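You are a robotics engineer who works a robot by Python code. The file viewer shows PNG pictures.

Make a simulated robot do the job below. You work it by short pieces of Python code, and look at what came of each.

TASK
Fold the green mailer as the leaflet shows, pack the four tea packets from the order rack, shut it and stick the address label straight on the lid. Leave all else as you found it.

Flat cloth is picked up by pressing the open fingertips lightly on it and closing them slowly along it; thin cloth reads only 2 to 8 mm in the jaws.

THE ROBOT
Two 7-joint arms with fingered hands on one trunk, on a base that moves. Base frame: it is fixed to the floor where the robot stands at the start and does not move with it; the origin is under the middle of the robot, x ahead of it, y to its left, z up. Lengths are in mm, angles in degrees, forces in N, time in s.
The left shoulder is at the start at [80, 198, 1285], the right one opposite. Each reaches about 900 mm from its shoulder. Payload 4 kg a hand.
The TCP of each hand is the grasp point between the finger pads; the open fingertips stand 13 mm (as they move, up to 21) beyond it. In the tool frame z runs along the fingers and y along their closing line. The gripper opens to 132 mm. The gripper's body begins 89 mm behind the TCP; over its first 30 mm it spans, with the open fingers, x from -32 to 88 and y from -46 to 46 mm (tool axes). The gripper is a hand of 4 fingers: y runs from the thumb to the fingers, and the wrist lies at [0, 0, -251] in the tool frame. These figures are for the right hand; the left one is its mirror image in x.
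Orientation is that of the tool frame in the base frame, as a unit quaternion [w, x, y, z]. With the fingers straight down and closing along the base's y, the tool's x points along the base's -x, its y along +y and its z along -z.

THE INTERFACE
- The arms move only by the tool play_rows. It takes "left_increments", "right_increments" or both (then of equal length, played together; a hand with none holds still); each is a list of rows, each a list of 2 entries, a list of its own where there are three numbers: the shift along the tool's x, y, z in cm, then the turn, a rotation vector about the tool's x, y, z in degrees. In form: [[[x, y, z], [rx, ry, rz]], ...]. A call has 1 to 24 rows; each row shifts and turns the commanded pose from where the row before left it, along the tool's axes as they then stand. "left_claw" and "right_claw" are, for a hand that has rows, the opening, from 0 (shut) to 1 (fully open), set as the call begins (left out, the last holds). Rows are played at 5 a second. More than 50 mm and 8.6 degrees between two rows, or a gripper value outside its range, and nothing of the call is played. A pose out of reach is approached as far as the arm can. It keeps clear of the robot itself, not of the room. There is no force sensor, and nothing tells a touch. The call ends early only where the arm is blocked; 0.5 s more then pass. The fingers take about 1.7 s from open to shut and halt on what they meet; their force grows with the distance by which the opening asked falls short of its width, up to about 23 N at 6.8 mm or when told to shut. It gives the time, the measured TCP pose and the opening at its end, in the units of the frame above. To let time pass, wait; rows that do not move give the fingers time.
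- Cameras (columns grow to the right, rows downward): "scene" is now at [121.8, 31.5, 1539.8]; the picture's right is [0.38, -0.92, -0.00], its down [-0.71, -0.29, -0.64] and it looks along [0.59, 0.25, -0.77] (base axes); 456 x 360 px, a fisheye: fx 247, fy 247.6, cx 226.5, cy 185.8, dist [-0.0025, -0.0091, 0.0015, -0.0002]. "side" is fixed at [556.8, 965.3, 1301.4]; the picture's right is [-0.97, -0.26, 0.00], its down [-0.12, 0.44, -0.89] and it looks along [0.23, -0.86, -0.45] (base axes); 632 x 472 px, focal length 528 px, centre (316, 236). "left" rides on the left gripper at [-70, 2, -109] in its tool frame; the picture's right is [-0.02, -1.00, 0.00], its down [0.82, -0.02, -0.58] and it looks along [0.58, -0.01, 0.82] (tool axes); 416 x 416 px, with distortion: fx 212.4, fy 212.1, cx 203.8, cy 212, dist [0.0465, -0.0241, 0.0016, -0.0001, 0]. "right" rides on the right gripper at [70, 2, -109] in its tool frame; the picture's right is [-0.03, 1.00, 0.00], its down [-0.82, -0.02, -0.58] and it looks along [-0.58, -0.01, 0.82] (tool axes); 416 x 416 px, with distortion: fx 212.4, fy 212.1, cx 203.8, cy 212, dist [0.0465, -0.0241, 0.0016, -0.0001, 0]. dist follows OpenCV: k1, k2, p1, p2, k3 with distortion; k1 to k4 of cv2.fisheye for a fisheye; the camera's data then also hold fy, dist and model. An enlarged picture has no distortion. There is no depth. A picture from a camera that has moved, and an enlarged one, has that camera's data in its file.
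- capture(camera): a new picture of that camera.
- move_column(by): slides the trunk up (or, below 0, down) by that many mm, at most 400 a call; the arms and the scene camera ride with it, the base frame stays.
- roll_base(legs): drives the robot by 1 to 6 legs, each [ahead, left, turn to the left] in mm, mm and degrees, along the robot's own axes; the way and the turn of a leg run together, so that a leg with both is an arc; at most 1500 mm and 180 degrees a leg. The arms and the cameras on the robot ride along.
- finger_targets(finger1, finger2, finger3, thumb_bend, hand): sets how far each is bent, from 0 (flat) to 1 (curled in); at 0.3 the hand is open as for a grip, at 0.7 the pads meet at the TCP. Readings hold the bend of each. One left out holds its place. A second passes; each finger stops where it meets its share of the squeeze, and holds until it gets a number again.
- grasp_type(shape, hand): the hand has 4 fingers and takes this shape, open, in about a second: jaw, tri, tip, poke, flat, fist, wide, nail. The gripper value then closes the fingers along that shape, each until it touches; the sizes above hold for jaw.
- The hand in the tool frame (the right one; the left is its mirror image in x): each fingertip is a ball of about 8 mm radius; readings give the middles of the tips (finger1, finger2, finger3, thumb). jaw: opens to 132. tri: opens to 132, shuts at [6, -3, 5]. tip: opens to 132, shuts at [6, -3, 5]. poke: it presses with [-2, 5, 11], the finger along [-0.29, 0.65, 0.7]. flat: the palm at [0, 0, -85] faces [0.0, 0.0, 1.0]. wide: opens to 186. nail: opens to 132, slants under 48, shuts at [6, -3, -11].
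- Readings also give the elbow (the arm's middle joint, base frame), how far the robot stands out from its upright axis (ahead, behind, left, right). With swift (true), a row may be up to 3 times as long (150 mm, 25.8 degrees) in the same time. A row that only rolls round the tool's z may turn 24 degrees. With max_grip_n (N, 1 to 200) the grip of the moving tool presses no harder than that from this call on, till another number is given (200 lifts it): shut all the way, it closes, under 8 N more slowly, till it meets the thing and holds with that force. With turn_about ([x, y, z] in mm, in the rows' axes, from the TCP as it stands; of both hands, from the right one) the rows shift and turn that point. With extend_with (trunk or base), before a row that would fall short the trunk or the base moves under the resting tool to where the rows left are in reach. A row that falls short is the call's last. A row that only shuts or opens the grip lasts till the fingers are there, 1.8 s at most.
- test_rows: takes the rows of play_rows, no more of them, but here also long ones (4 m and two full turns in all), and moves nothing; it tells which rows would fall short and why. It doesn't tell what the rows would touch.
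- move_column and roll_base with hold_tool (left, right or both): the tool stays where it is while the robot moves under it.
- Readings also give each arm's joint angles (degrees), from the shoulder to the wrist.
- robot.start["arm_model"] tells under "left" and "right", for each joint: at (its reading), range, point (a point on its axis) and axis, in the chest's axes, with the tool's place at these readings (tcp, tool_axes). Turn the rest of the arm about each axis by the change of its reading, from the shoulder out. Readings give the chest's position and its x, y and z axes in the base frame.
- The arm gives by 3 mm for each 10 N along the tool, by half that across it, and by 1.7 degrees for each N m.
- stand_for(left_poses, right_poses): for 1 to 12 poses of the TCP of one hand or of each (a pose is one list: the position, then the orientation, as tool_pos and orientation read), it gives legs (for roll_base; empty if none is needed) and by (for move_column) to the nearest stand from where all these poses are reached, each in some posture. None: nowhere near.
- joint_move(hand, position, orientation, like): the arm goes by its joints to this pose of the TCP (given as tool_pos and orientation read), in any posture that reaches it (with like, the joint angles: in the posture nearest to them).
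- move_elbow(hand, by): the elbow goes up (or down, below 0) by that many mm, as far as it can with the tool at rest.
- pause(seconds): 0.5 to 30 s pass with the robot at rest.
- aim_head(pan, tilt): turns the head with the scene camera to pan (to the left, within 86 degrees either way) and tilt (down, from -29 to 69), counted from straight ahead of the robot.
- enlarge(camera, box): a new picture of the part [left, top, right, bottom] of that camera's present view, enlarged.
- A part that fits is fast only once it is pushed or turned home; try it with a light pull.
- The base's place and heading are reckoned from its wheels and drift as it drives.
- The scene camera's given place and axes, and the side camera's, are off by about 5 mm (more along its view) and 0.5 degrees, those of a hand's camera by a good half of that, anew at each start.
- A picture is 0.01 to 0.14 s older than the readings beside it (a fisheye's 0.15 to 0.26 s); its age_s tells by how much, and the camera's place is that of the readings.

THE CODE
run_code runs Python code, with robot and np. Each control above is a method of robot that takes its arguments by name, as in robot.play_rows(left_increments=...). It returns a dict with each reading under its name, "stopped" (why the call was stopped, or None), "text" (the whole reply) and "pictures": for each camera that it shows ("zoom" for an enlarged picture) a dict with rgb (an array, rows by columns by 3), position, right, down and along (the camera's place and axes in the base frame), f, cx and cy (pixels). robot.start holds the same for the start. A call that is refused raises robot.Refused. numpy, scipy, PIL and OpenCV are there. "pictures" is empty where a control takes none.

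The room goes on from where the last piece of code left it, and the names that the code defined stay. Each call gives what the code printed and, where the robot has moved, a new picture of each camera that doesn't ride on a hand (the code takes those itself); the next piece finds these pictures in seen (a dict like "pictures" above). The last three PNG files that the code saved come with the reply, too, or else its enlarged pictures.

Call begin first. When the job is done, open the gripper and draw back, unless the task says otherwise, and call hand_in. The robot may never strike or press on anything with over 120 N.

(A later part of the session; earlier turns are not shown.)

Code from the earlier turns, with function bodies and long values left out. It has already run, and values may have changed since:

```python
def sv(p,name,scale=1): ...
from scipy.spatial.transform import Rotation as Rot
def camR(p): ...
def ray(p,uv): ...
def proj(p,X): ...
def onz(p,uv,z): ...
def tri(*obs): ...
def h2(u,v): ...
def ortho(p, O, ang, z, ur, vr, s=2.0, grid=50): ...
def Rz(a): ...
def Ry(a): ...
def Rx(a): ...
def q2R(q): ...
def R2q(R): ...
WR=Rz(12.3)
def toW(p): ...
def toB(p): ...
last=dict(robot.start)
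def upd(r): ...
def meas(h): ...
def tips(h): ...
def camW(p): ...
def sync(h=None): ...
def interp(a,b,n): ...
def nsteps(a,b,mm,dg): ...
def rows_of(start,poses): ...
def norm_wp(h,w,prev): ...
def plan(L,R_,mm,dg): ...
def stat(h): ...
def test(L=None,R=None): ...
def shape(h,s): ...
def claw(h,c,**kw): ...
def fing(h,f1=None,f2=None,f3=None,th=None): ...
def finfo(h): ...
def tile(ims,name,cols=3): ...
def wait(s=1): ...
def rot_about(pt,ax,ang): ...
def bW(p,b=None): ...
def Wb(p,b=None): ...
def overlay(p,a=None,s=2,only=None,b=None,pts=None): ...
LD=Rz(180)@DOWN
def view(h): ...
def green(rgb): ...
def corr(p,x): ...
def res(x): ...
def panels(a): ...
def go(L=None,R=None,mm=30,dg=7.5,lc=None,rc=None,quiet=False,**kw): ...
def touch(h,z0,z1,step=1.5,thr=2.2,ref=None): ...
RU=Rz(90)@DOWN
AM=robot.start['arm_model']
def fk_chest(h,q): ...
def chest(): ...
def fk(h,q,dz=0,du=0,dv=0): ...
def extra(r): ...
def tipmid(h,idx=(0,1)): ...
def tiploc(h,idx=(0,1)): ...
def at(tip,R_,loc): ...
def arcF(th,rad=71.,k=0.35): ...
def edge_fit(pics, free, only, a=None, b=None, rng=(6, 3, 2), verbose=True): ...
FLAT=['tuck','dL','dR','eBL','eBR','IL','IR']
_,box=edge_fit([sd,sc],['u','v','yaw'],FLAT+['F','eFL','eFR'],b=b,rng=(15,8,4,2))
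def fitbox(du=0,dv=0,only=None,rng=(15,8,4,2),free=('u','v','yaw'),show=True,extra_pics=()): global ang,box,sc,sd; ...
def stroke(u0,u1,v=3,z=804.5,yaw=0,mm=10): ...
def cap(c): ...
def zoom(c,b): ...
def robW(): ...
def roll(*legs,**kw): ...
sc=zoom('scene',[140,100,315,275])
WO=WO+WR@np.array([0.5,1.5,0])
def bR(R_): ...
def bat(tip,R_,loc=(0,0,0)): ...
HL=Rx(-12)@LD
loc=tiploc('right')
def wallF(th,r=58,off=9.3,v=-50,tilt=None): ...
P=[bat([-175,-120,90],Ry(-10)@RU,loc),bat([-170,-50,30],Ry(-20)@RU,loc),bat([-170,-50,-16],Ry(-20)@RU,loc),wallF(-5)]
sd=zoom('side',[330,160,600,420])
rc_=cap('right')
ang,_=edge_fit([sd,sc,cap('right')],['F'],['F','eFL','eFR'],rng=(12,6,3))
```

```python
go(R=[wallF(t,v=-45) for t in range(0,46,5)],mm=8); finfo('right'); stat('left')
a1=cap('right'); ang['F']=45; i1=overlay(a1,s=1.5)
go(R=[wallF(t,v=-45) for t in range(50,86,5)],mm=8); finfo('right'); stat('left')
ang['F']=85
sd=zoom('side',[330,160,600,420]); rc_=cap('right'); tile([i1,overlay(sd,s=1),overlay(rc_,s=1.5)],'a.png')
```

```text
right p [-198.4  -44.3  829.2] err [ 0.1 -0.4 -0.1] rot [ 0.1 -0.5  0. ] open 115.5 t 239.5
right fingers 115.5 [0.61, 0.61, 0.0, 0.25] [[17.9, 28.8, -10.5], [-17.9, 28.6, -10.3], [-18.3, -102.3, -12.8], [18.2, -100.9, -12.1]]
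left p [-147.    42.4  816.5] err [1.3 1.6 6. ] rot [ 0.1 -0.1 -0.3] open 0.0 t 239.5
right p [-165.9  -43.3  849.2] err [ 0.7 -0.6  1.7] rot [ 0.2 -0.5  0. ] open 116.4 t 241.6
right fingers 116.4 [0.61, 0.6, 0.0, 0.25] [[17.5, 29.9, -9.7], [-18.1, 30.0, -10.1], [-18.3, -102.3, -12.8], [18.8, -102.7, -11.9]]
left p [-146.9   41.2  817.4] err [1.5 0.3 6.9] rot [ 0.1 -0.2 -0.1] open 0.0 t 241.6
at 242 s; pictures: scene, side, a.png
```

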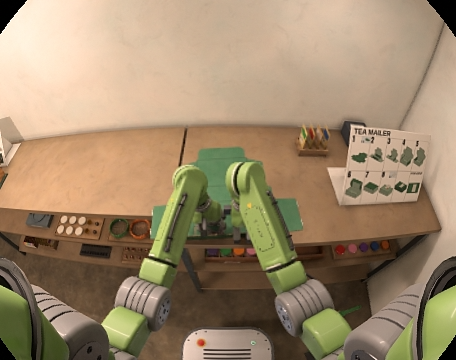

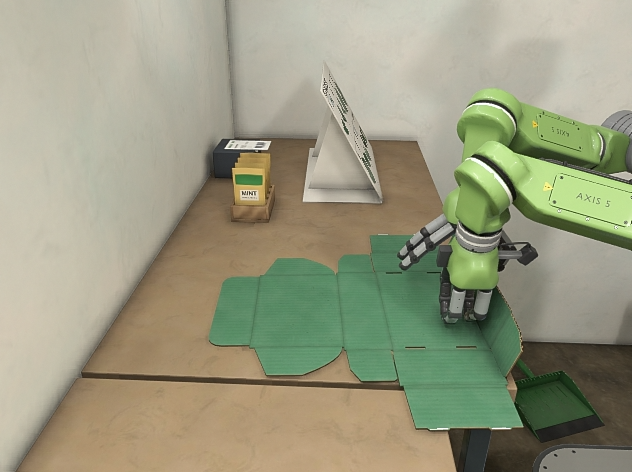

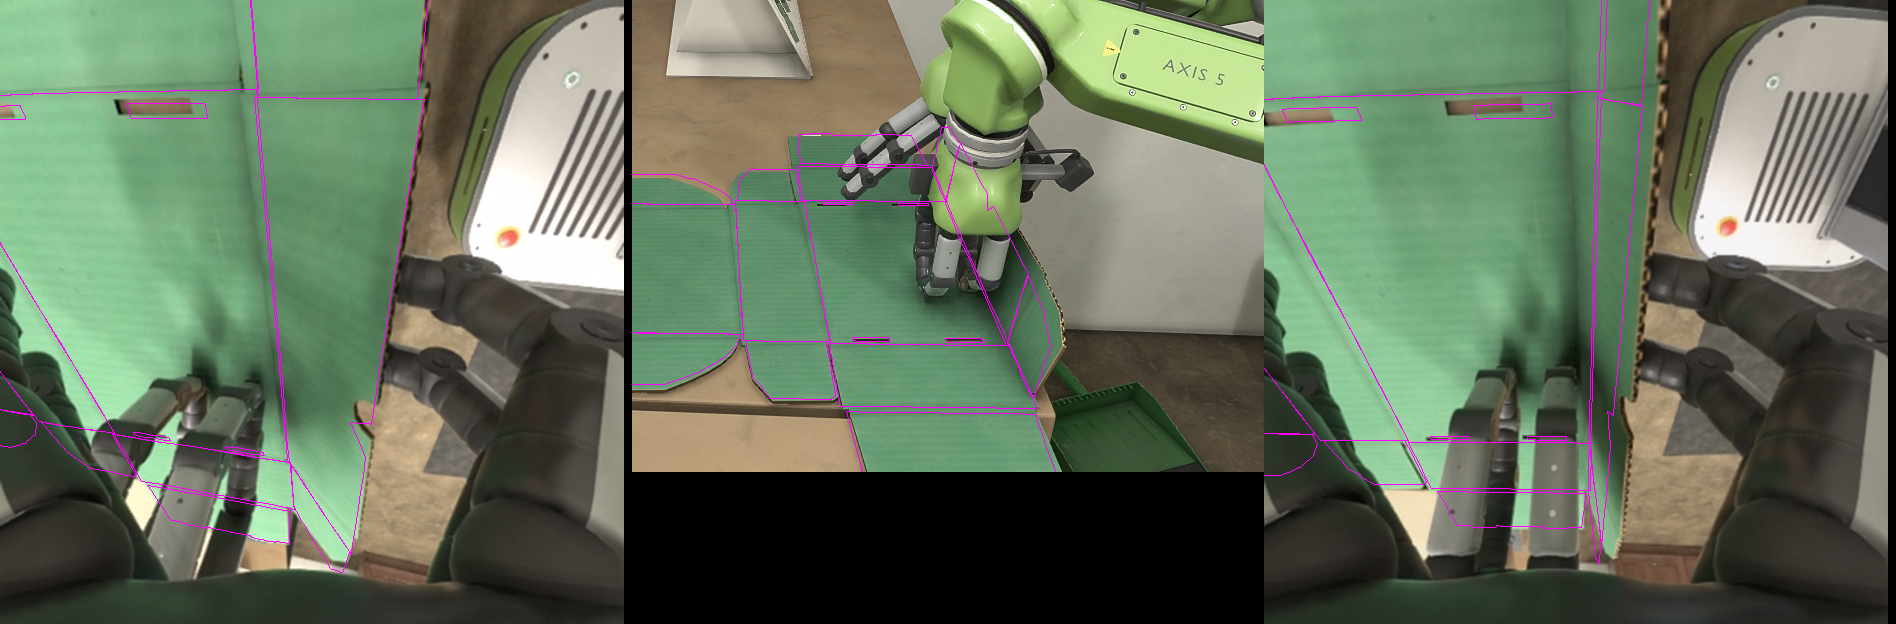

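```python
ang['F']=73
fitbox(2,0,only=FLAT,rng=(10,6,3,2),show=False); ang,_=edge_fit([sd,sc,cap('right')],['F'],['F','eFL','eFR'],rng=(10,6,3))
print(Wb(tipmid('right')))
go(R=[wallF(t,v=-45) for t in (65,50,35,25)],mm=10); wait(1)
ang['F']=50
fitbox(0,0,only=FLAT,rng=(6,3,2),show=False); rc_=cap('right'); ang,_=edge_fit([sd,sc,rc_],['F'],['F','eFL','eFR'],rng=(15,8,4,2))
sd=zoom('side',[330,160,600,420]);tile([overlay(sd,s=1.5),overlay(rc_,s=1.7)],'a.png')
```

```text
{'u': -104.4, 'v': 5.2, 'yaw': 4.1} n [194, 133] med 0.27
{'F': 76.1} n [15, 30, 42] med 0.79
[-95.  -42.8  55.8]
right p [-201.9  -47.1  813.3] err [-1.  -0.5  0.1] rot [ 0.3 -0.  -0.4] open 114.3 t 243.4
{'u': -104.4, 'v': 5.3, 'yaw': 4.1} n [210, 164] med 0.24
{'F': 46.0} n [10, 21, 31] med 0.31
at 244 s; pictures: scene, side, a.png
```

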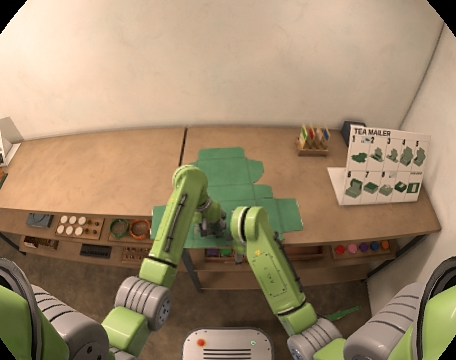

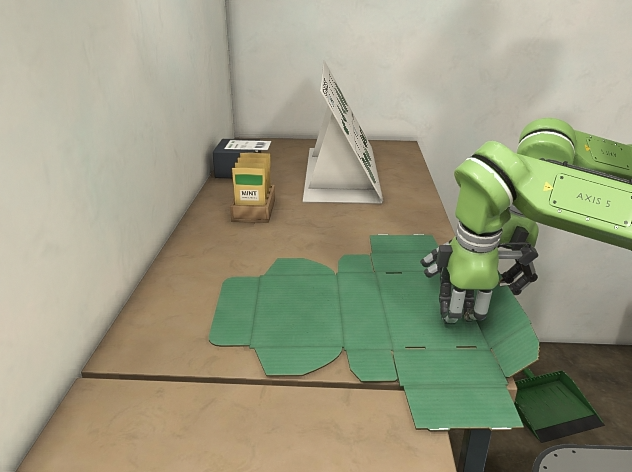

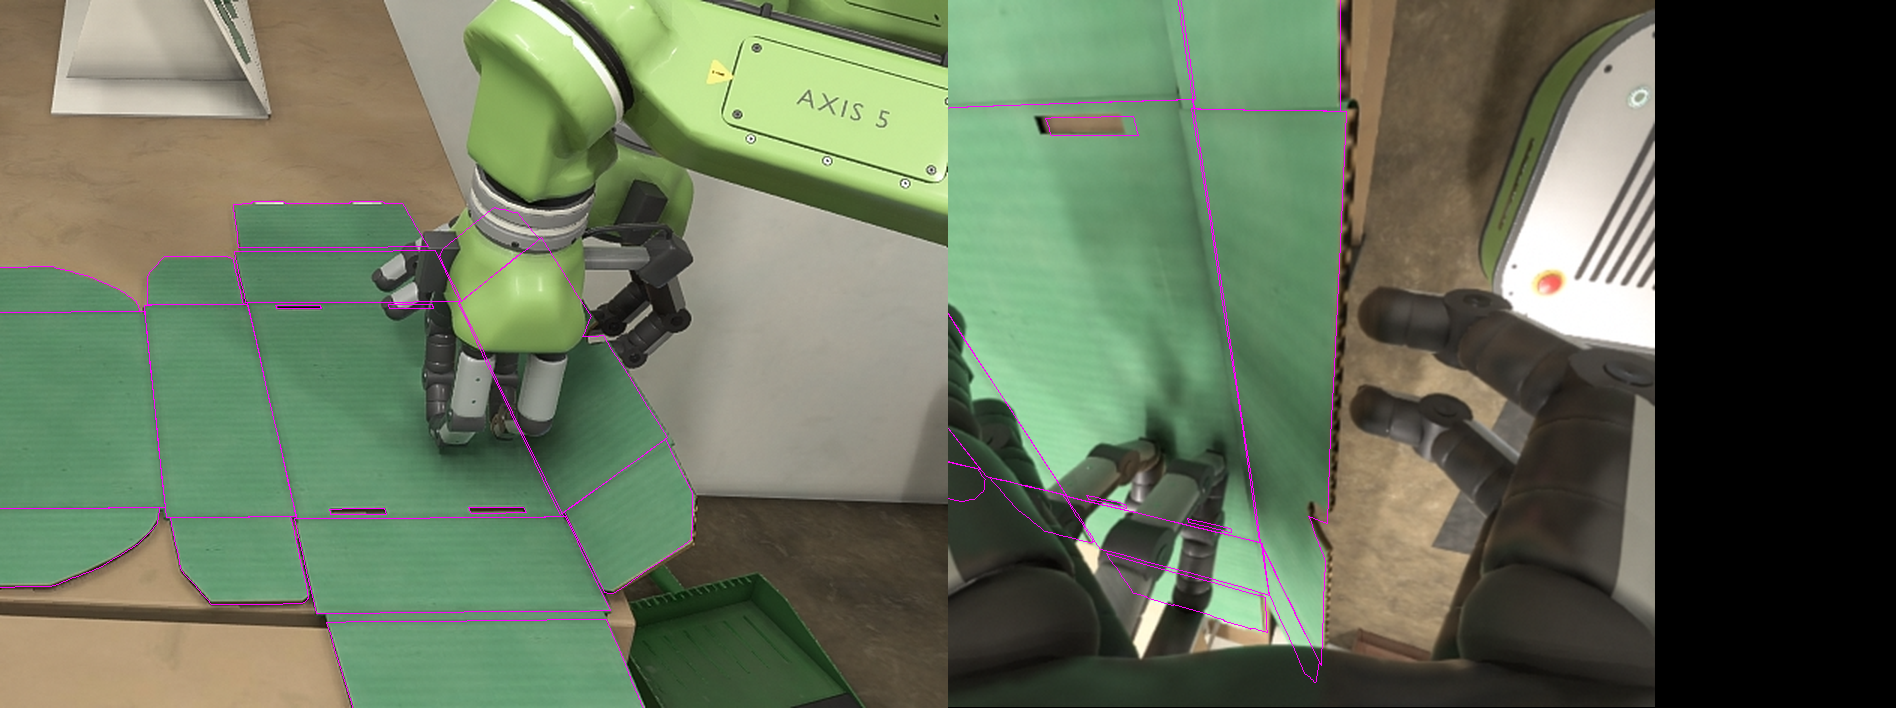

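```python
go(R=[bat([-160,-45,15],Ry(-15)@RU,loc),bat([-160,-45,100],Ry(-5)@RU,loc),bat([-110,-120,140],RU,loc)])
go(L=[bat([-38,38,130],HL),bat([0,180,150],HL)])
shape('right','jaw'); claw('right',0); wait(1)
def frame(z,x):
    z=np.array(z,float); z/=np.linalg.norm(z); x=np.array(x,float); x-=z*(x@z); x/=np.linalg.norm(x); return np.array([x,np.cross(z,x),z]).T
def pose7(P): return [float(x) for x in toB(P[0])]+R2q(WR@P[1])
def stand(L=None,R=None):
    a={}
    if L: a['left_poses']=[pose7(P) for P in L]
    if R: a['right_poses']=[pose7(P) for P in R]
    r=robot.stand_for(**a); print(r['text']); return r
LT=np.array([-18,0,5.])   # left hand: the two tips on the camera side
def backB(th,r=85,v=85,a=None,b=0.22):
    t=np.radians(th); n=np.array([-np.sin(t),0,np.cos(t)]); e=np.array([np.cos(t),0,np.sin(t)])
    tip=np.array([72.6,v,-1.3])+r*e-9.3*n
    if a is None: a=np.interp(th,[40,90],[0.3,0.0])
    return bat(tip,frame([a,-1,-b],-n),LT)
LP=[bat([160,220,60],frame([.3,-1,-.22],[0,0,-1]),LT),bat([160,85,46],frame([.3,-1,-.22],[0,0,-1]),LT)]+[backB(t) for t in(45,70,90,135)]
RP=[bat([-110,0,50],RU),bat([-126,0,22],RU),bat([40,10,15],Ry(-20)@RU),bat([-10,10,15],Ry(-45)@RU)]
stand(LP,RP); print(last['trunk travel left (down, up)'])
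# leaflet and rack places
sd=zoom('side',[190,40,420,230]); sv(sd,'a.png',2); sc=zoom('scene',[280,100,440,230]); sv(sc,'b.png',2); sd0,sc0=sd,sc
```

```text
right p [-180.4 -121.9  932.3] err [-2.  -1.8  1. ] rot [ 0.4  0.1 -0.2] open 114.3 t 246.7
left p [-118.1  185.2  952.3] err [-0.8  0.4 -0.2] rot [-0.3  0.1 -0. ] open 0.0 t 249.2
legs: [[75.0, 150.0, 0.0], [0.0, 0.0, -15.0]]
by: -100.0
[-695.0, 145.0]
at 257 s; pictures: scene, side, a.png, b.png
```

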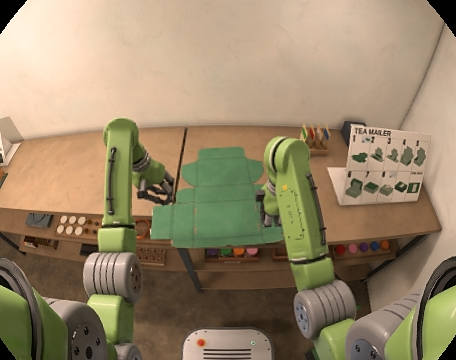

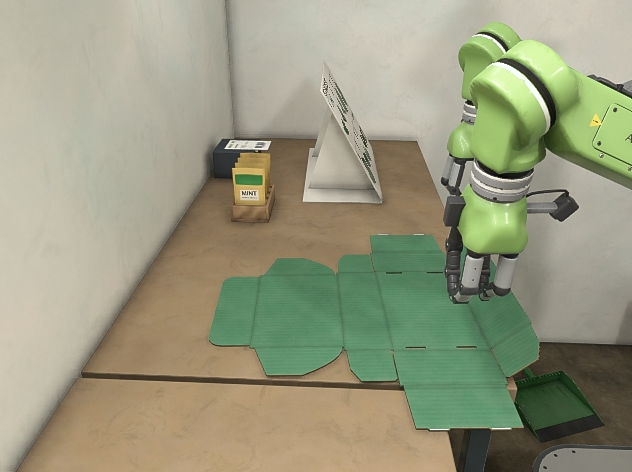

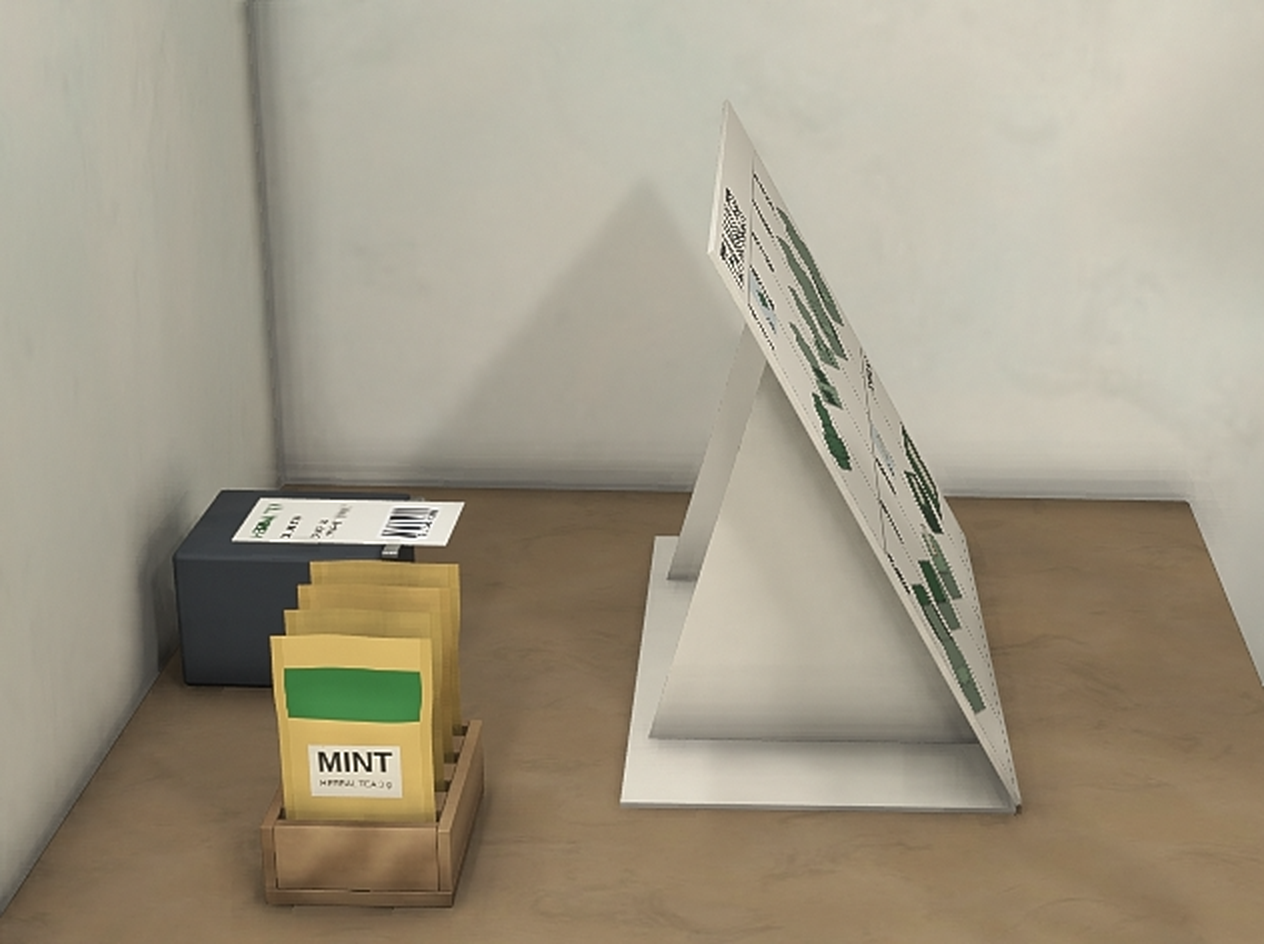

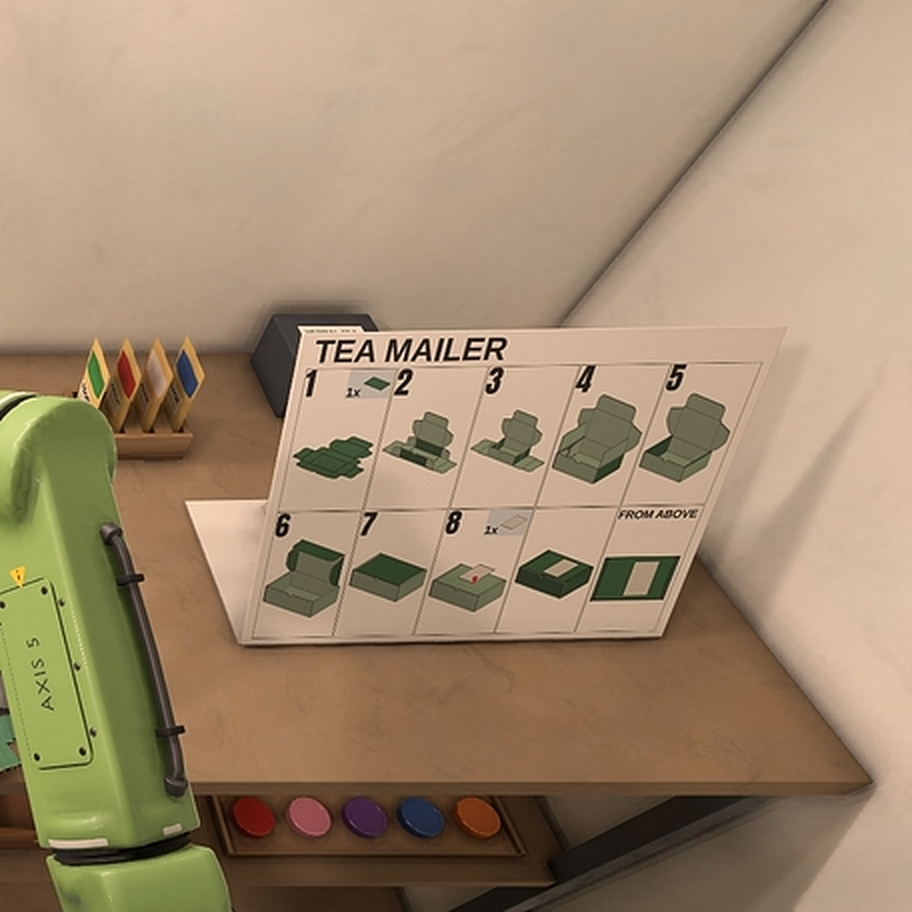

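```python
for k,(a,b) in {'leafTL':((709,252),(299,327)),'leafTR':((727,100),(787,327)),'leafBL':((1019,807),(246,643)),'leafback':((621,802),(185,501)),'mintTopFar':((270,636),(96,337)),'lastTopFar':((310,562),(188,337)),'printerTL':((175,558),(272,315))}.items():
    print(k,tri((sd0,h2(*a)),(sc0,h2(*b))))
def _rod(a,t):
    K=np.array([[0,-a[2],a[1]],[a[2],0,-a[0]],[-a[1],a[0],0]]); return np.eye(3)+np.sin(t)*K+(1-np.cos(t))*K@K
AX={h:[np.array(a)/np.linalg.norm(a) for a in AM[h]['axis']] for h in AM}; PT={h:np.array(AM[h]['point']) for h in AM}
def fkj(h,q):
    m=AM[h]; R=np.eye(3); t=np.zeros(3); pts=[];axs=[]
    for i in range(7):
        a=AX[h][i]; c=PT[h][i]; pts.append(R@c+t); axs.append(R@a)
        S=_rod(a,np.radians(q[i]-m['at'][i])); t=R@(c-S@c)+t; R=R@S
    return R@np.array(m['tcp'])+t, R@np.array(m['tool_axes']).T, np.array(pts),np.array(axs)
def ik(h,P,ch,q0):
    c,C=ch; p=C.T@(P[0]-c); Rt=C.T@P[1]; q=np.array(q0,float); lo,hi=np.array(AM[h]['range']).T; lo=lo+2;hi=hi-2
    for it in range(60):
        x,R,pts,axs=fkj(h,q); e=np.r_[p-x,200*Rot.from_matrix(Rt@R.T).as_rotvec()]
        if np.linalg.norm(e)<0.5: break
        J=np.c_[np.cross(axs,x-pts),200*axs].T
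        for k in range(2):
            dq=J.T@np.linalg.solve(J@J.T+100*np.eye(6),e)
            sat=((q<=lo+1e-6)&(dq<0))|((q>=hi-1e-6)&(dq>0))
            if not sat.any(): break
            J[:,sat]=0
        dq=np.degrees(dq); dq*=min(1,15/np.abs(dq).max()); q=np.clip(q+dq,lo,hi)
    return q,np.linalg.norm(e),pts@C.T+c
def chest_at(u,v,hd,z): return np.array([u,v,z])+Rz(hd)@[16,0,0], Rz(hd)
def ikpath(h,Ps,ch=None,q0=None,show=True):
    ch=ch or chest(); q=q0 if q0 is not None else last[h+'_joint angles']; E=[]
    for P in Ps:
        q,e,pts=ik(h,P,ch,q); E.append(e)
        if show: print(np.round(q),'e',round(e,1),'J3',np.round(pts[2]),'J4',np.round(pts[3]),'J6',np.round(pts[5]))
    return E
print(chest())
for st in [(-651,0,0,1190),(-600,100,0,1220),(-580,150,-15,1190)]:
    print(st); ikpath('left',LP,chest_at(*st)); ikpath('right',RP,chest_at(*st))
```

```text
leafTL (array([  95.3, -419. , 1068.4]), [2.7, 2.7])
leafTR (array([ 103.1, -845.5, 1066. ]), [0.3, 0.3])
leafBL (array([ -56.8, -433.3,  802.1]), [2.4, 2.4])
leafback (array([ 134.8, -421.9,  802.9]), [0.6, 0.6])
mintTopFar (array([ 277.7, -318.8,  920.3]), [0.2, 0.2])
lastTopFar (array([ 279.3, -423. ,  919.4]), [0.4, 0.4])
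printerTL (array([ 381. , -568.6,  872.9]), [0.8, 0.8])
(array([-634.5,   -0.3, 1287.8]), array([[ 1., -0.,  0.],
       [ 0.,  1.,  0.],
       [-0., -0.,  1.]]))
(-651, 0, 0, 1190)
[  28.   58.   -9.   25.  113. -114.   20.] e 9.0 J3 [-432.  271. 1130.] J4 [-293.  345. 1061.] J6 [-61. 469. 903.]
[  15.   42.   -4.   43.  109. -100.   24.] e 0.4 J3 [-459.  227. 1067.] J4 [-329.  262.  961.] J6 [-42. 339. 884.]
[  16.   42.   -5.   47.  110. -103.  -18.] e 0.2 J3 [-460.  227. 1066.] J4 [-333.  262.  956.] J6 [-43. 344. 896.]
[  16.   44.   -4.   49.  116. -116.  -35.] e 0.3 J3 [-457.  229. 1070.] J4 [-325.  266.  966.] J6 [-32. 349. 927.]
[  16.   44.   -3.   51.  123. -127.  -46.] e 0.0 J3 [-457.  228. 1070.] J4 [-324.  265.  967.] J6 [-29. 347. 941.]
[  17.   27.    1.   73.  128. -132.  -77.] e 0.0 J3 [-496.  219. 1041.] J4 [-389.  251.  910.] J6 [-97. 339. 935.]
[-29. -18.  85.  50. 110. 160. -45.] e 0.0 J3 [-614. -224. 1029.] J4 [-466. -142.  998.] J6 [-214.   -3. 1104.]
[-30. -22.  79.  58. 113. 157. -42.] e 0.0 J3 [-622. -229. 1033.] J4 [-481. -149.  975.] J6 [-230.   -4. 1076.]
[-27.   8.  43.  65. 131. 121. -21.] e 0.0 J3 [-547. -187. 1023.] J4 [-409. -118.  949.] J6 [-151.   12. 1054.]
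[-36. -16.  39.  94. 130.  93.   1.] e 0.0 J3 [-606. -226. 1028.] J4 [-525. -168.  888.] J6 [-292.    2.  995.]
(-600, 100, 0, 1220)
[  21.   18.   49.    4.  111. -104.   15.] e 0.1 J3 [-469.  315. 1060.] J4 [-311.  375. 1029.] J6 [-51. 474. 898.]
[  5.  11.  52.   8. 108. -85.   9.] e 0.0 J3 [-485.  300. 1055.] J4 [-319.  315. 1014.] J6 [-42. 339. 884.]
[  6.   8.  48.  21. 107. -89. -29.] e 0.1 J3 [-493.  299. 1054.] J4 [-333.  315.  993.] J6 [-43. 344. 896.]
[   6.    9.   48.   26.  109. -101.  -45.] e 0.2 J3 [-490.  300. 1054.] J4 [-330.  317.  995.] J6 [-32. 348. 927.]
[   6.    9.   47.   30.  113. -111.  -57.] e 0.0 J3 [-490.  300. 1054.] J4 [-330.  316.  994.] J6 [-29. 347. 941.]
[   6.   -9.   51.   50.  115. -113.  -95.] e 0.3 J3 [-542.  294. 1053.] J4 [-402.  308.  955.] J6 [-97. 339. 936.]
[-17. -44.  89.  70. 114. 155. -52.] e 0.0 J3 [-630. -134. 1098.] J4 [-492.  -90. 1006.] J6 [-214.   -3. 1104.]
[-18. -45.  81.  77. 118. 151. -48.] e 0.0 J3 [-631. -136. 1100.] J4 [-509.  -96.  986.] J6 [-230.   -4. 1076.]
[-17. -14.  53.  77. 135. 120. -29.] e 0.0 J3 [-557. -110. 1056.] J4 [-428.  -72.  949.] J6 [-151.   12. 1054.]
[-24. -36.  40. 107. 142.  81.  -3.] e 0.1 J3 [-608. -139. 1083.] J4 [-564. -120.  918.] J6 [-292.    2.  995.]
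(-580, 150, -15, 1190)
[  36.  -11.   82.    5.  112. -106.   20.] e 0.0 J3 [-478.  307. 1024.] J4 [-319.  370. 1005.] J6 [-51. 474. 898.]
[ 18. -16.  82.   9. 106. -83.  13.] e 0.0 J3 [-496.  316. 1028.] J4 [-328.  325.  994.] J6 [-42. 339. 884.]
[ 19. -18.  78.  21. 105. -87. -26.] e 0.1 J3 [-502.  316. 1030.] J4 [-339.  325.  977.] J6 [-43. 344. 896.]
[ 19. -17.  77.  27. 108. -99. -42.] e 0.2 J3 [-498.  315. 1028.] J4 [-334.  327.  978.] J6 [-32. 348. 927.]
[  19.  -17.   76.   30.  113. -109.  -55.] e 0.0 J3 [-497.  316. 1028.] J4 [-334.  326.  976.] J6 [-29. 347. 941.]
[  18.  -34.   77.   51.  113. -110.  -95.] e 0.0 J3 [-544.  313. 1050.] J4 [-403.  321.  951.] J6 [-97. 339. 935.]
[-25. -38.  93.  63. 108. 162. -66.] e 2.2 J3 [-654.  -81. 1056.] J4 [-498.  -53.  991.] J6 [-216.   -3. 1102.]
[-25. -40.  86.  70. 110. 159. -64.] e 0.0 J3 [-658.  -82. 1060.] J4 [-514.  -56.  970.] J6 [-230.   -4. 1076.]
[-26.  -4.  46.  79. 133. 128. -40.] e 0.0 J3 [-563.  -65. 1022.] J4 [-424.  -40.  923.] J6 [-151.   12. 1054.]
[-29. -26.  34. 112. 147.  89. -17.] e 0.0 J3 [-624.  -81. 1038.] J4 [-567.  -68.  877.] J6 [-292.    2.  995.]
at 257 s; pictures: none, as the robot has not moved
```

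```python
def goto(u,v,hd):
    (x,y),h=robW(); legs=[]
    if abs(hd-h)>1: roll([0,0,hd-h]); (x,y),h=robW()
    d=Rz(h).T@np.array([u-x,v-y,0])
    if np.linalg.norm(d)>4: roll([d[0],d[1],0])
def col(by,**kw): upd(robot.move_column(by=float(by),**kw)); wait(0.5); sync(); print('chest',chest()[0])
def aim(pt):
    (x,y),h=robW(); c=chest()[0]+Rz(h)@[105,0,252]; d=Rz(h).T@(np.array(pt,float)-c)
    upd(robot.aim_head(pan=float(np.degrees(np.arctan2(d[1],d[0]))),tilt=float(min(69,np.degrees(np.arctan2(-d[2],np.hypot(d[0],d[1])))))))
def zoomat(c,pts,pad=15):
    p=cap(c); uv=proj(p,pts); H,W_=p['rgb'].shape[:2]; a=uv.min(0)-pad;b=uv.max(0)+pad
    return zoom(c,[max(0,a[0]),max(0,a[1]),min(W_,b[0]),min(H,b[1])])
def boxpts(names=None): return np.vstack([bW(P) for n,P in panels(ang).items() if names is None or n in names])
def drift(only,pics=None):
    global WO,WR,box
    sd=zoomat('side',boxpts()); sc=zoomat('scene',boxpts())
    _,b1=edge_fit([sd],['u','v','yaw'],only,rng=(8,4,2)); _,b2=edge_fit([sc]+(pics or []),['u','v','yaw'],only,rng=(12,8,4,2))
    dR=Rz(b2['yaw']-b1['yaw']); t=np.array([b2['u'],b2['v'],0])-dR@np.array([b1['u'],b1['v'],0])
    WO=WO+WR@t; WR=WR@dR; box=b1; sync()
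go(R=[([-120,-120,1000],RU)],L=[([-100,230,1000],LD)])
goto(-600,140,-13); col(-90); aim([-60,0,800]); wait(0.5)
drift(FLAT); fitbox(only=FLAT,rng=(4,2))
```

```text
left p [-101.   230.3  999.6] err [-1.   0.3 -0.4] rot [ 0.1  0.1 -0. ] open 0.0 t 258.1
right p [-121.6 -120.5  999.7] err [-1.6 -0.5 -0.3] rot [ 0.3 -0.2  0. ] open 0.0 t 258.1
robot (array([-649.8,    4.2]), np.float64(-13.200000000000001))
robot (array([-604.8,  134.6]), np.float64(-13.200000000000001))
chest [-585.7  130.3 1202. ]
{'u': -104.5, 'v': 4.4, 'yaw': 4.1} n [169] med 0.39
{'u': -104.1, 'v': 3.1, 'yaw': 4.2} n [163] med 0.25
{'u': -104.4, 'v': 4.3, 'yaw': 4.1} n [171, 162] med 0.37
at 266 s; pictures: scene, side, a.png
```

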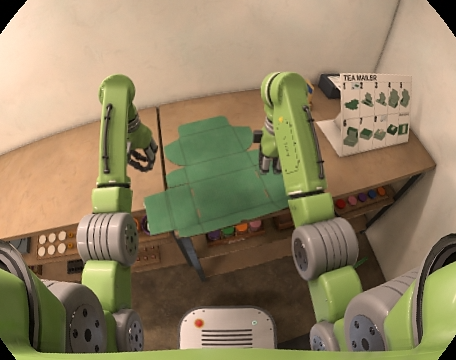

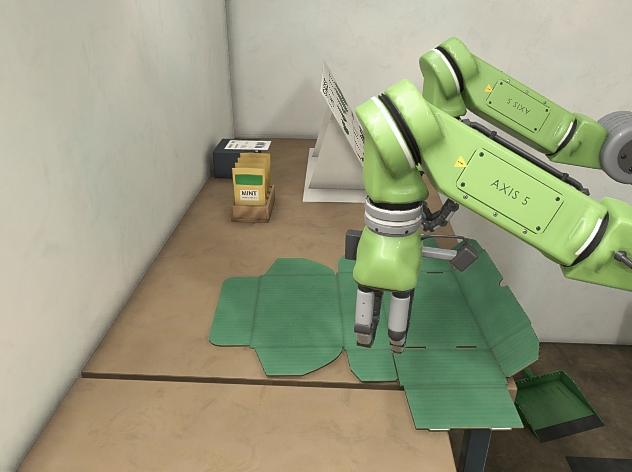

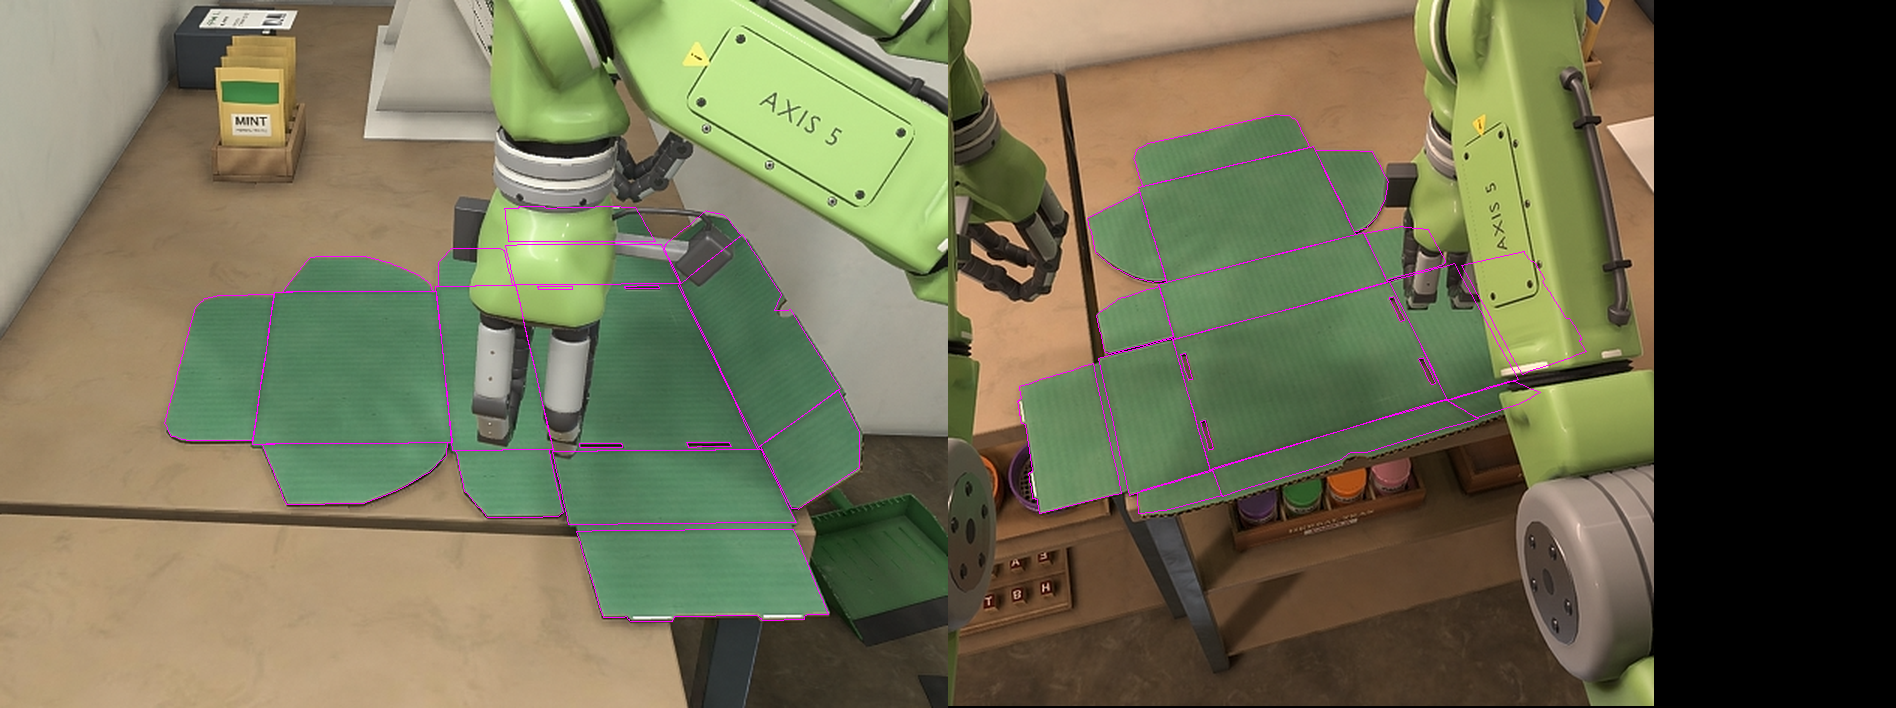

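```python
def lever(th,r=52,v=0):
    t=np.radians(th); return bat([-72.6-r*np.cos(t)+10*np.sin(t),v,-1.3+r*np.sin(t)+10*np.cos(t)],RU,[0,5,5])
RH=frame([.3,-1,-.22],[0,0,-1])
Lp=[bat([130,225,130],frame([.2,-1,-1],[0.3,0,-1]),LT),bat([160,215,60],RH,LT)]
test(L=Lp); test(R=[bat([-90,0,100],RU),lever(58),lever(15)])
```

```text
every row is in reach
left fingertips at the last pose, as now bent (base frame): [[664.0, 470.0, 862.0], [660.0, 476.0, 827.0], [652.0, 472.0, 827.0], [657.0, 465.0, 862.0]]
right hand would fall short: row 2, 3 (row 2: joint 3, 6 at its end (1 is at the shoulder); short by 30.0 mm and 4.0 degrees; another posture of the arm reaches the last pose; with extend_with the robot looks for a place from which the rows are in reach)
right fingertips at the last pose, as now bent (base frame): [[459.0, 164.0, 824.0], [448.0, 199.0, 824.0], [457.0, 201.0, 824.0], [467.0, 167.0, 825.0]]
at 266 s; pictures: scene, side
```

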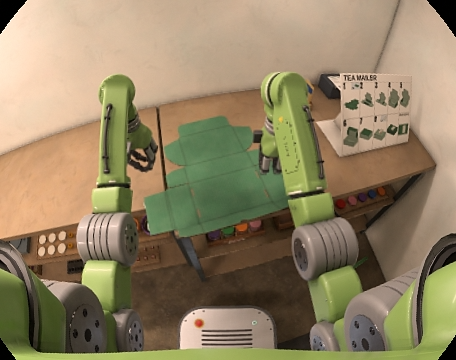

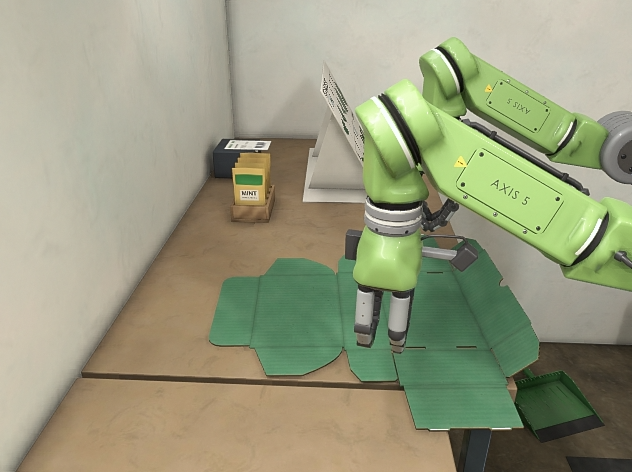

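```python
RLV=Ry(-14)@RU
def lever(th,r=58,v=0):
    t=np.radians(th); return bat([-72.6-r*np.cos(t)+10*np.sin(t),v,-1.3+r*np.sin(t)+10*np.cos(t)],RLV,[0,5,5])
Rp=[bat([-60,0,110],RLV),lever(62)]
r=test(R=Rp+[lever(15)])
if 'every row' in r['text']:
    go(R=Rp); go(L=Lp); print(last['left_joint angles'])
    go(R=[lever(t) for t in range(58,29,-4)],mm=5); finfo('right')
    tile([zoom('side',[150,150,580,472]),cap('left'),cap('right')],'a.png')
```

```text
every row is in reach
right fingertips at the last pose, as now bent (base frame): [[453.0, 163.0, 826.0], [443.0, 197.0, 826.0], [451.0, 200.0, 828.0], [461.0, 165.0, 829.0]]
right p [-189.    -0.5  863.8] err [2.6 1.5 0.6] rot [ 0.  -0.  -0.1] open 0.0 t 267.8
left p [ 36.  239.1 846.1] err [-0.6  0.8  0.2] rot [-0.1 -0.1  0.1] open 0.0 t 273.1
[34.3, -6.7, 72.9, 16.9, 112.9, -107.5, 26.8]
right p [-215.9   -2.4  844. ] err [ 2.4  1.4 -0.9] rot [ 0.  -0.  -0.1] open 0.0 t 275.2
right jaw 0.0 [0.72, 0.71, 0.71, 0.71] [[18.4, 4.2, 5.2], [-18.1, 4.3, 5.3], [-19.0, -5.5, 4.8], [18.9, -5.9, 3.3]]
at 275 s; pictures: scene, side, a.png
```

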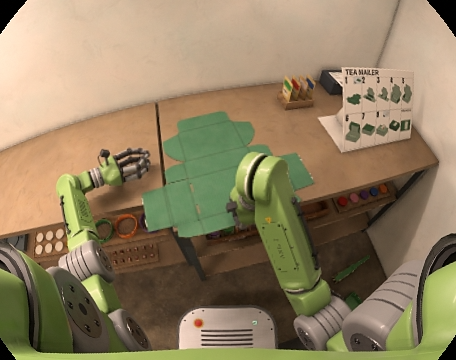

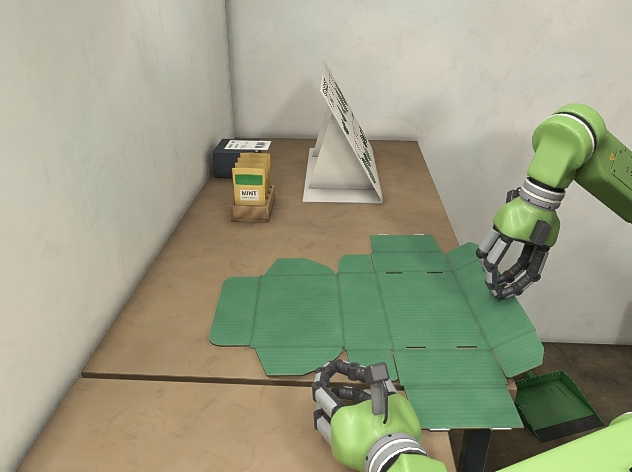

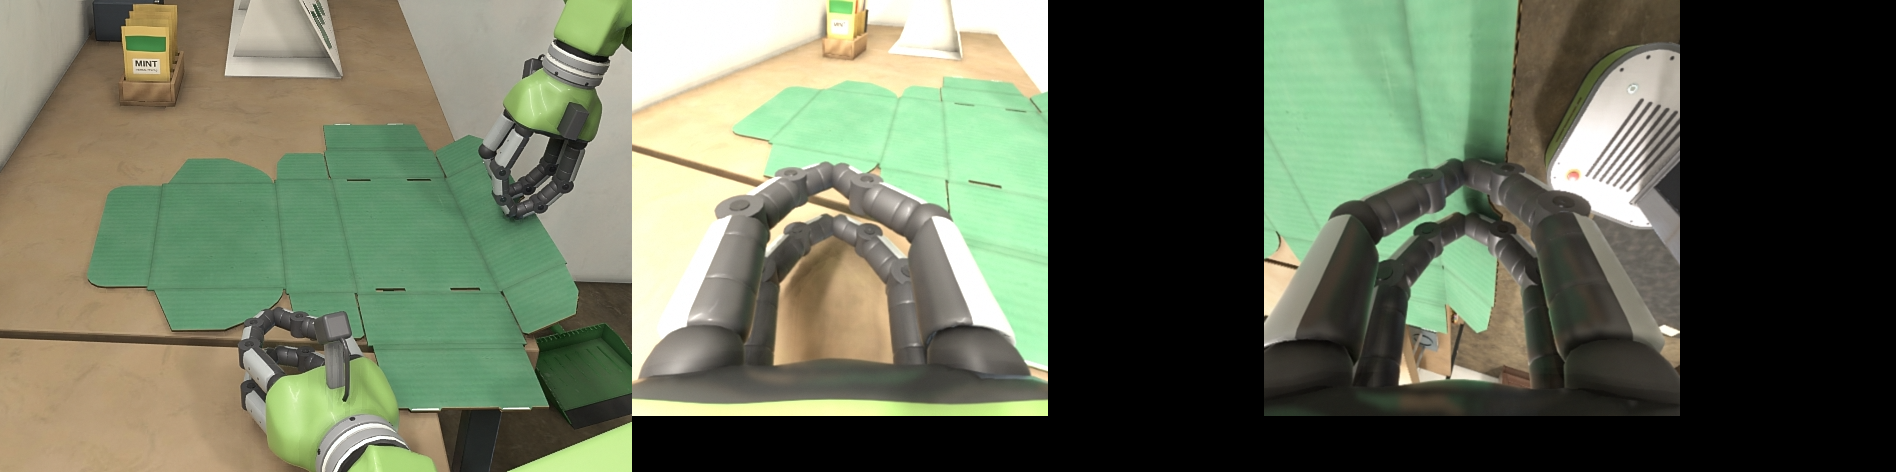

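```python
go(R=[lever(t) for t in range(26,9,-4)],mm=5); finfo('right')
ang['F']=12
tile([overlay(zoom('side',[150,150,580,472]),s=1.5),overlay(cap('left'),s=1.7)],'a.png')
```

```text
right p [-228.6   -5.   828.2] err [-0.1 -0.4  1. ] rot [ 0.  -0.  -0.1] open 0.0 t 276.5
right jaw 0.0 [0.72, 0.72, 0.71, 0.71] [[18.4, 4.2, 5.2], [-18.1, 4.3, 5.3], [-19.0, -5.5, 4.8], [18.9, -5.9, 3.3]]
at 277 s; pictures: scene, side, a.png
```

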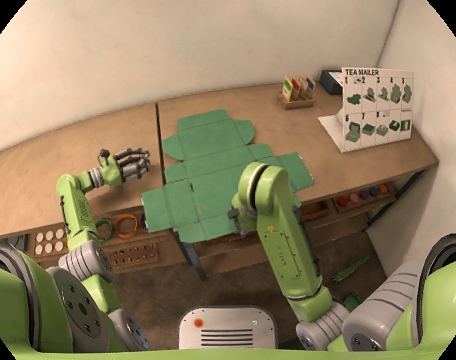

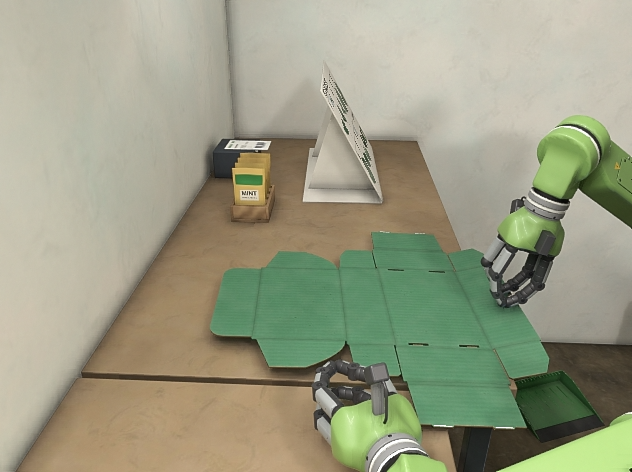

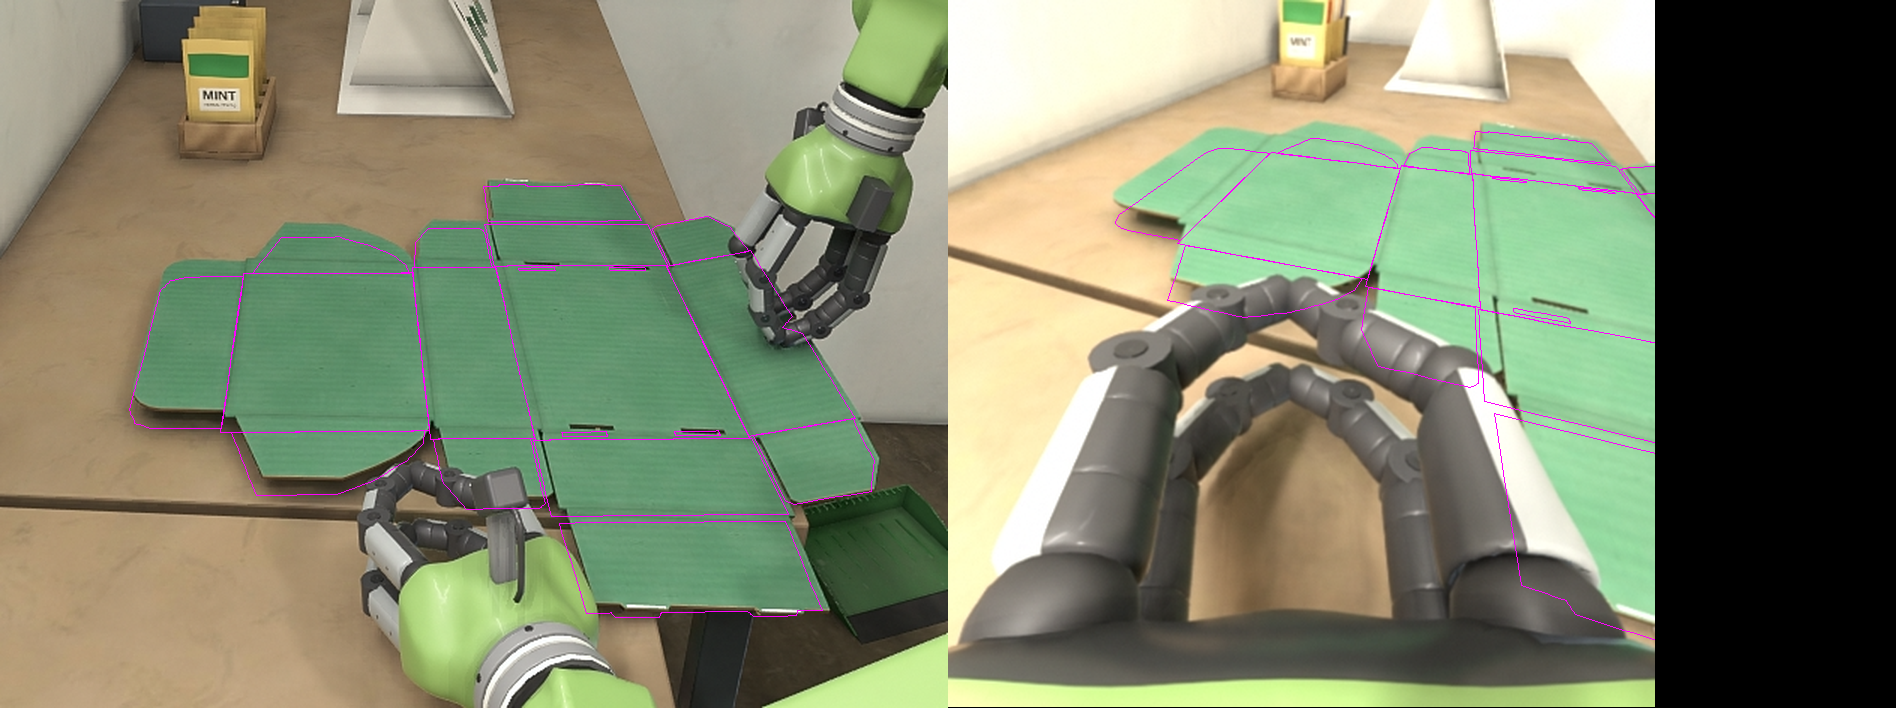

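```python
go(R=[bat([-129,0,9],RLV,[0,5,5])],mm=3); i1=zoom('side',[150,150,580,472])
go(R=[bat([-129,0,3],RLV,[0,5,5])],mm=2); finfo('right')
sd=zoom('side',[150,150,580,472]); lc=cap('left')
tile([i1,sd,overlay(lc,s=1.4,only=[])],'a.png')
```

```text
right p [-229.2   -3.3  818.4] err [0.2 1.4 0.8] rot [ 0.  -0.  -0.1] open 0.0 t 277.7
right p [-227.6   -2.5  814.7] err [1.8 2.1 3.1] rot [-0.3 -0.2 -0.1] open 0.0 t 278.8
right jaw 0.0 [0.72, 0.72, 0.71, 0.71] [[18.4, 4.2, 5.2], [-18.1, 4.3, 5.3], [-19.0, -5.5, 4.8], [18.1, -5.9, 3.9]]
at 279 s; pictures: scene, side, a.png
```

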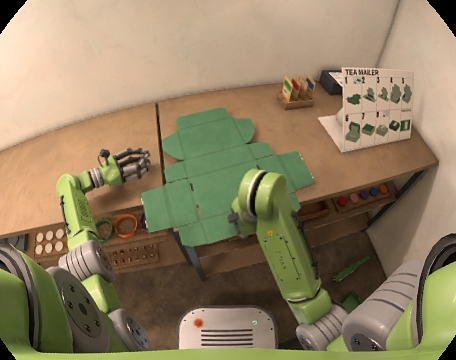

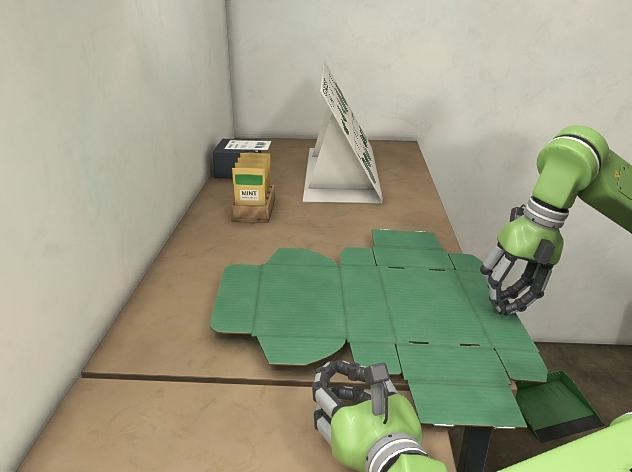

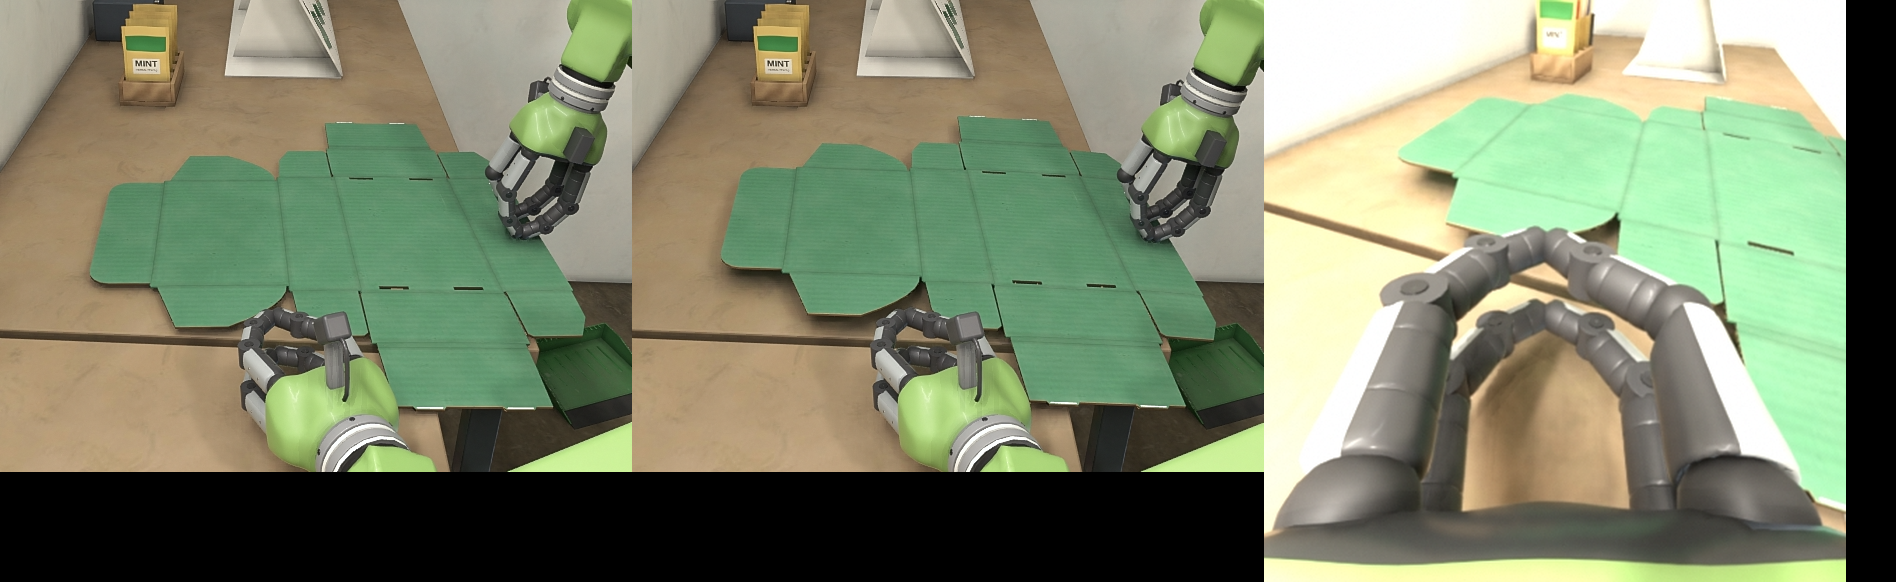

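```python
def bM(b): return Rz(b['yaw'])@Ry(-b.get('pitch',0))@Rx(b.get('roll',0))
def bW(p,b=None):
    b=b or box; return np.array(p,float)@bM(b).T+np.array([b['u'],b['v'],b['z']])
def Wb(p,b=None):
    b=b or box; return (np.array(p,float)-np.array([b['u'],b['v'],b['z']]))@bM(b)
box.update(pitch=0.,roll=0.); box0=dict(box)
sc=zoomat('scene',boxpts(),25)
b=dict(box); b.update(pitch=5,z=811); a=dict(F=3)
a,b=edge_fit([sd,sc,lc],['u','v','yaw','z','pitch','F','B','lid'],FLAT+['F','eFL','eFR'],a=a,b=b,rng=(10,8,5,3,2))
tile([overlay(sd,a,s=1.5,b=b),overlay(sc,a,s=1.55,b=b)],'a.png')
```

```text
{'u': -108.6, 'v': 3.9, 'yaw': 4.3, 'z': 810.1, 'pitch': 3.6, 'F': -3.6, 'B': -0.7, 'lid': 0.6} n [216, 184, 48] med 0.49
at 279 s; pictures: a.png
```

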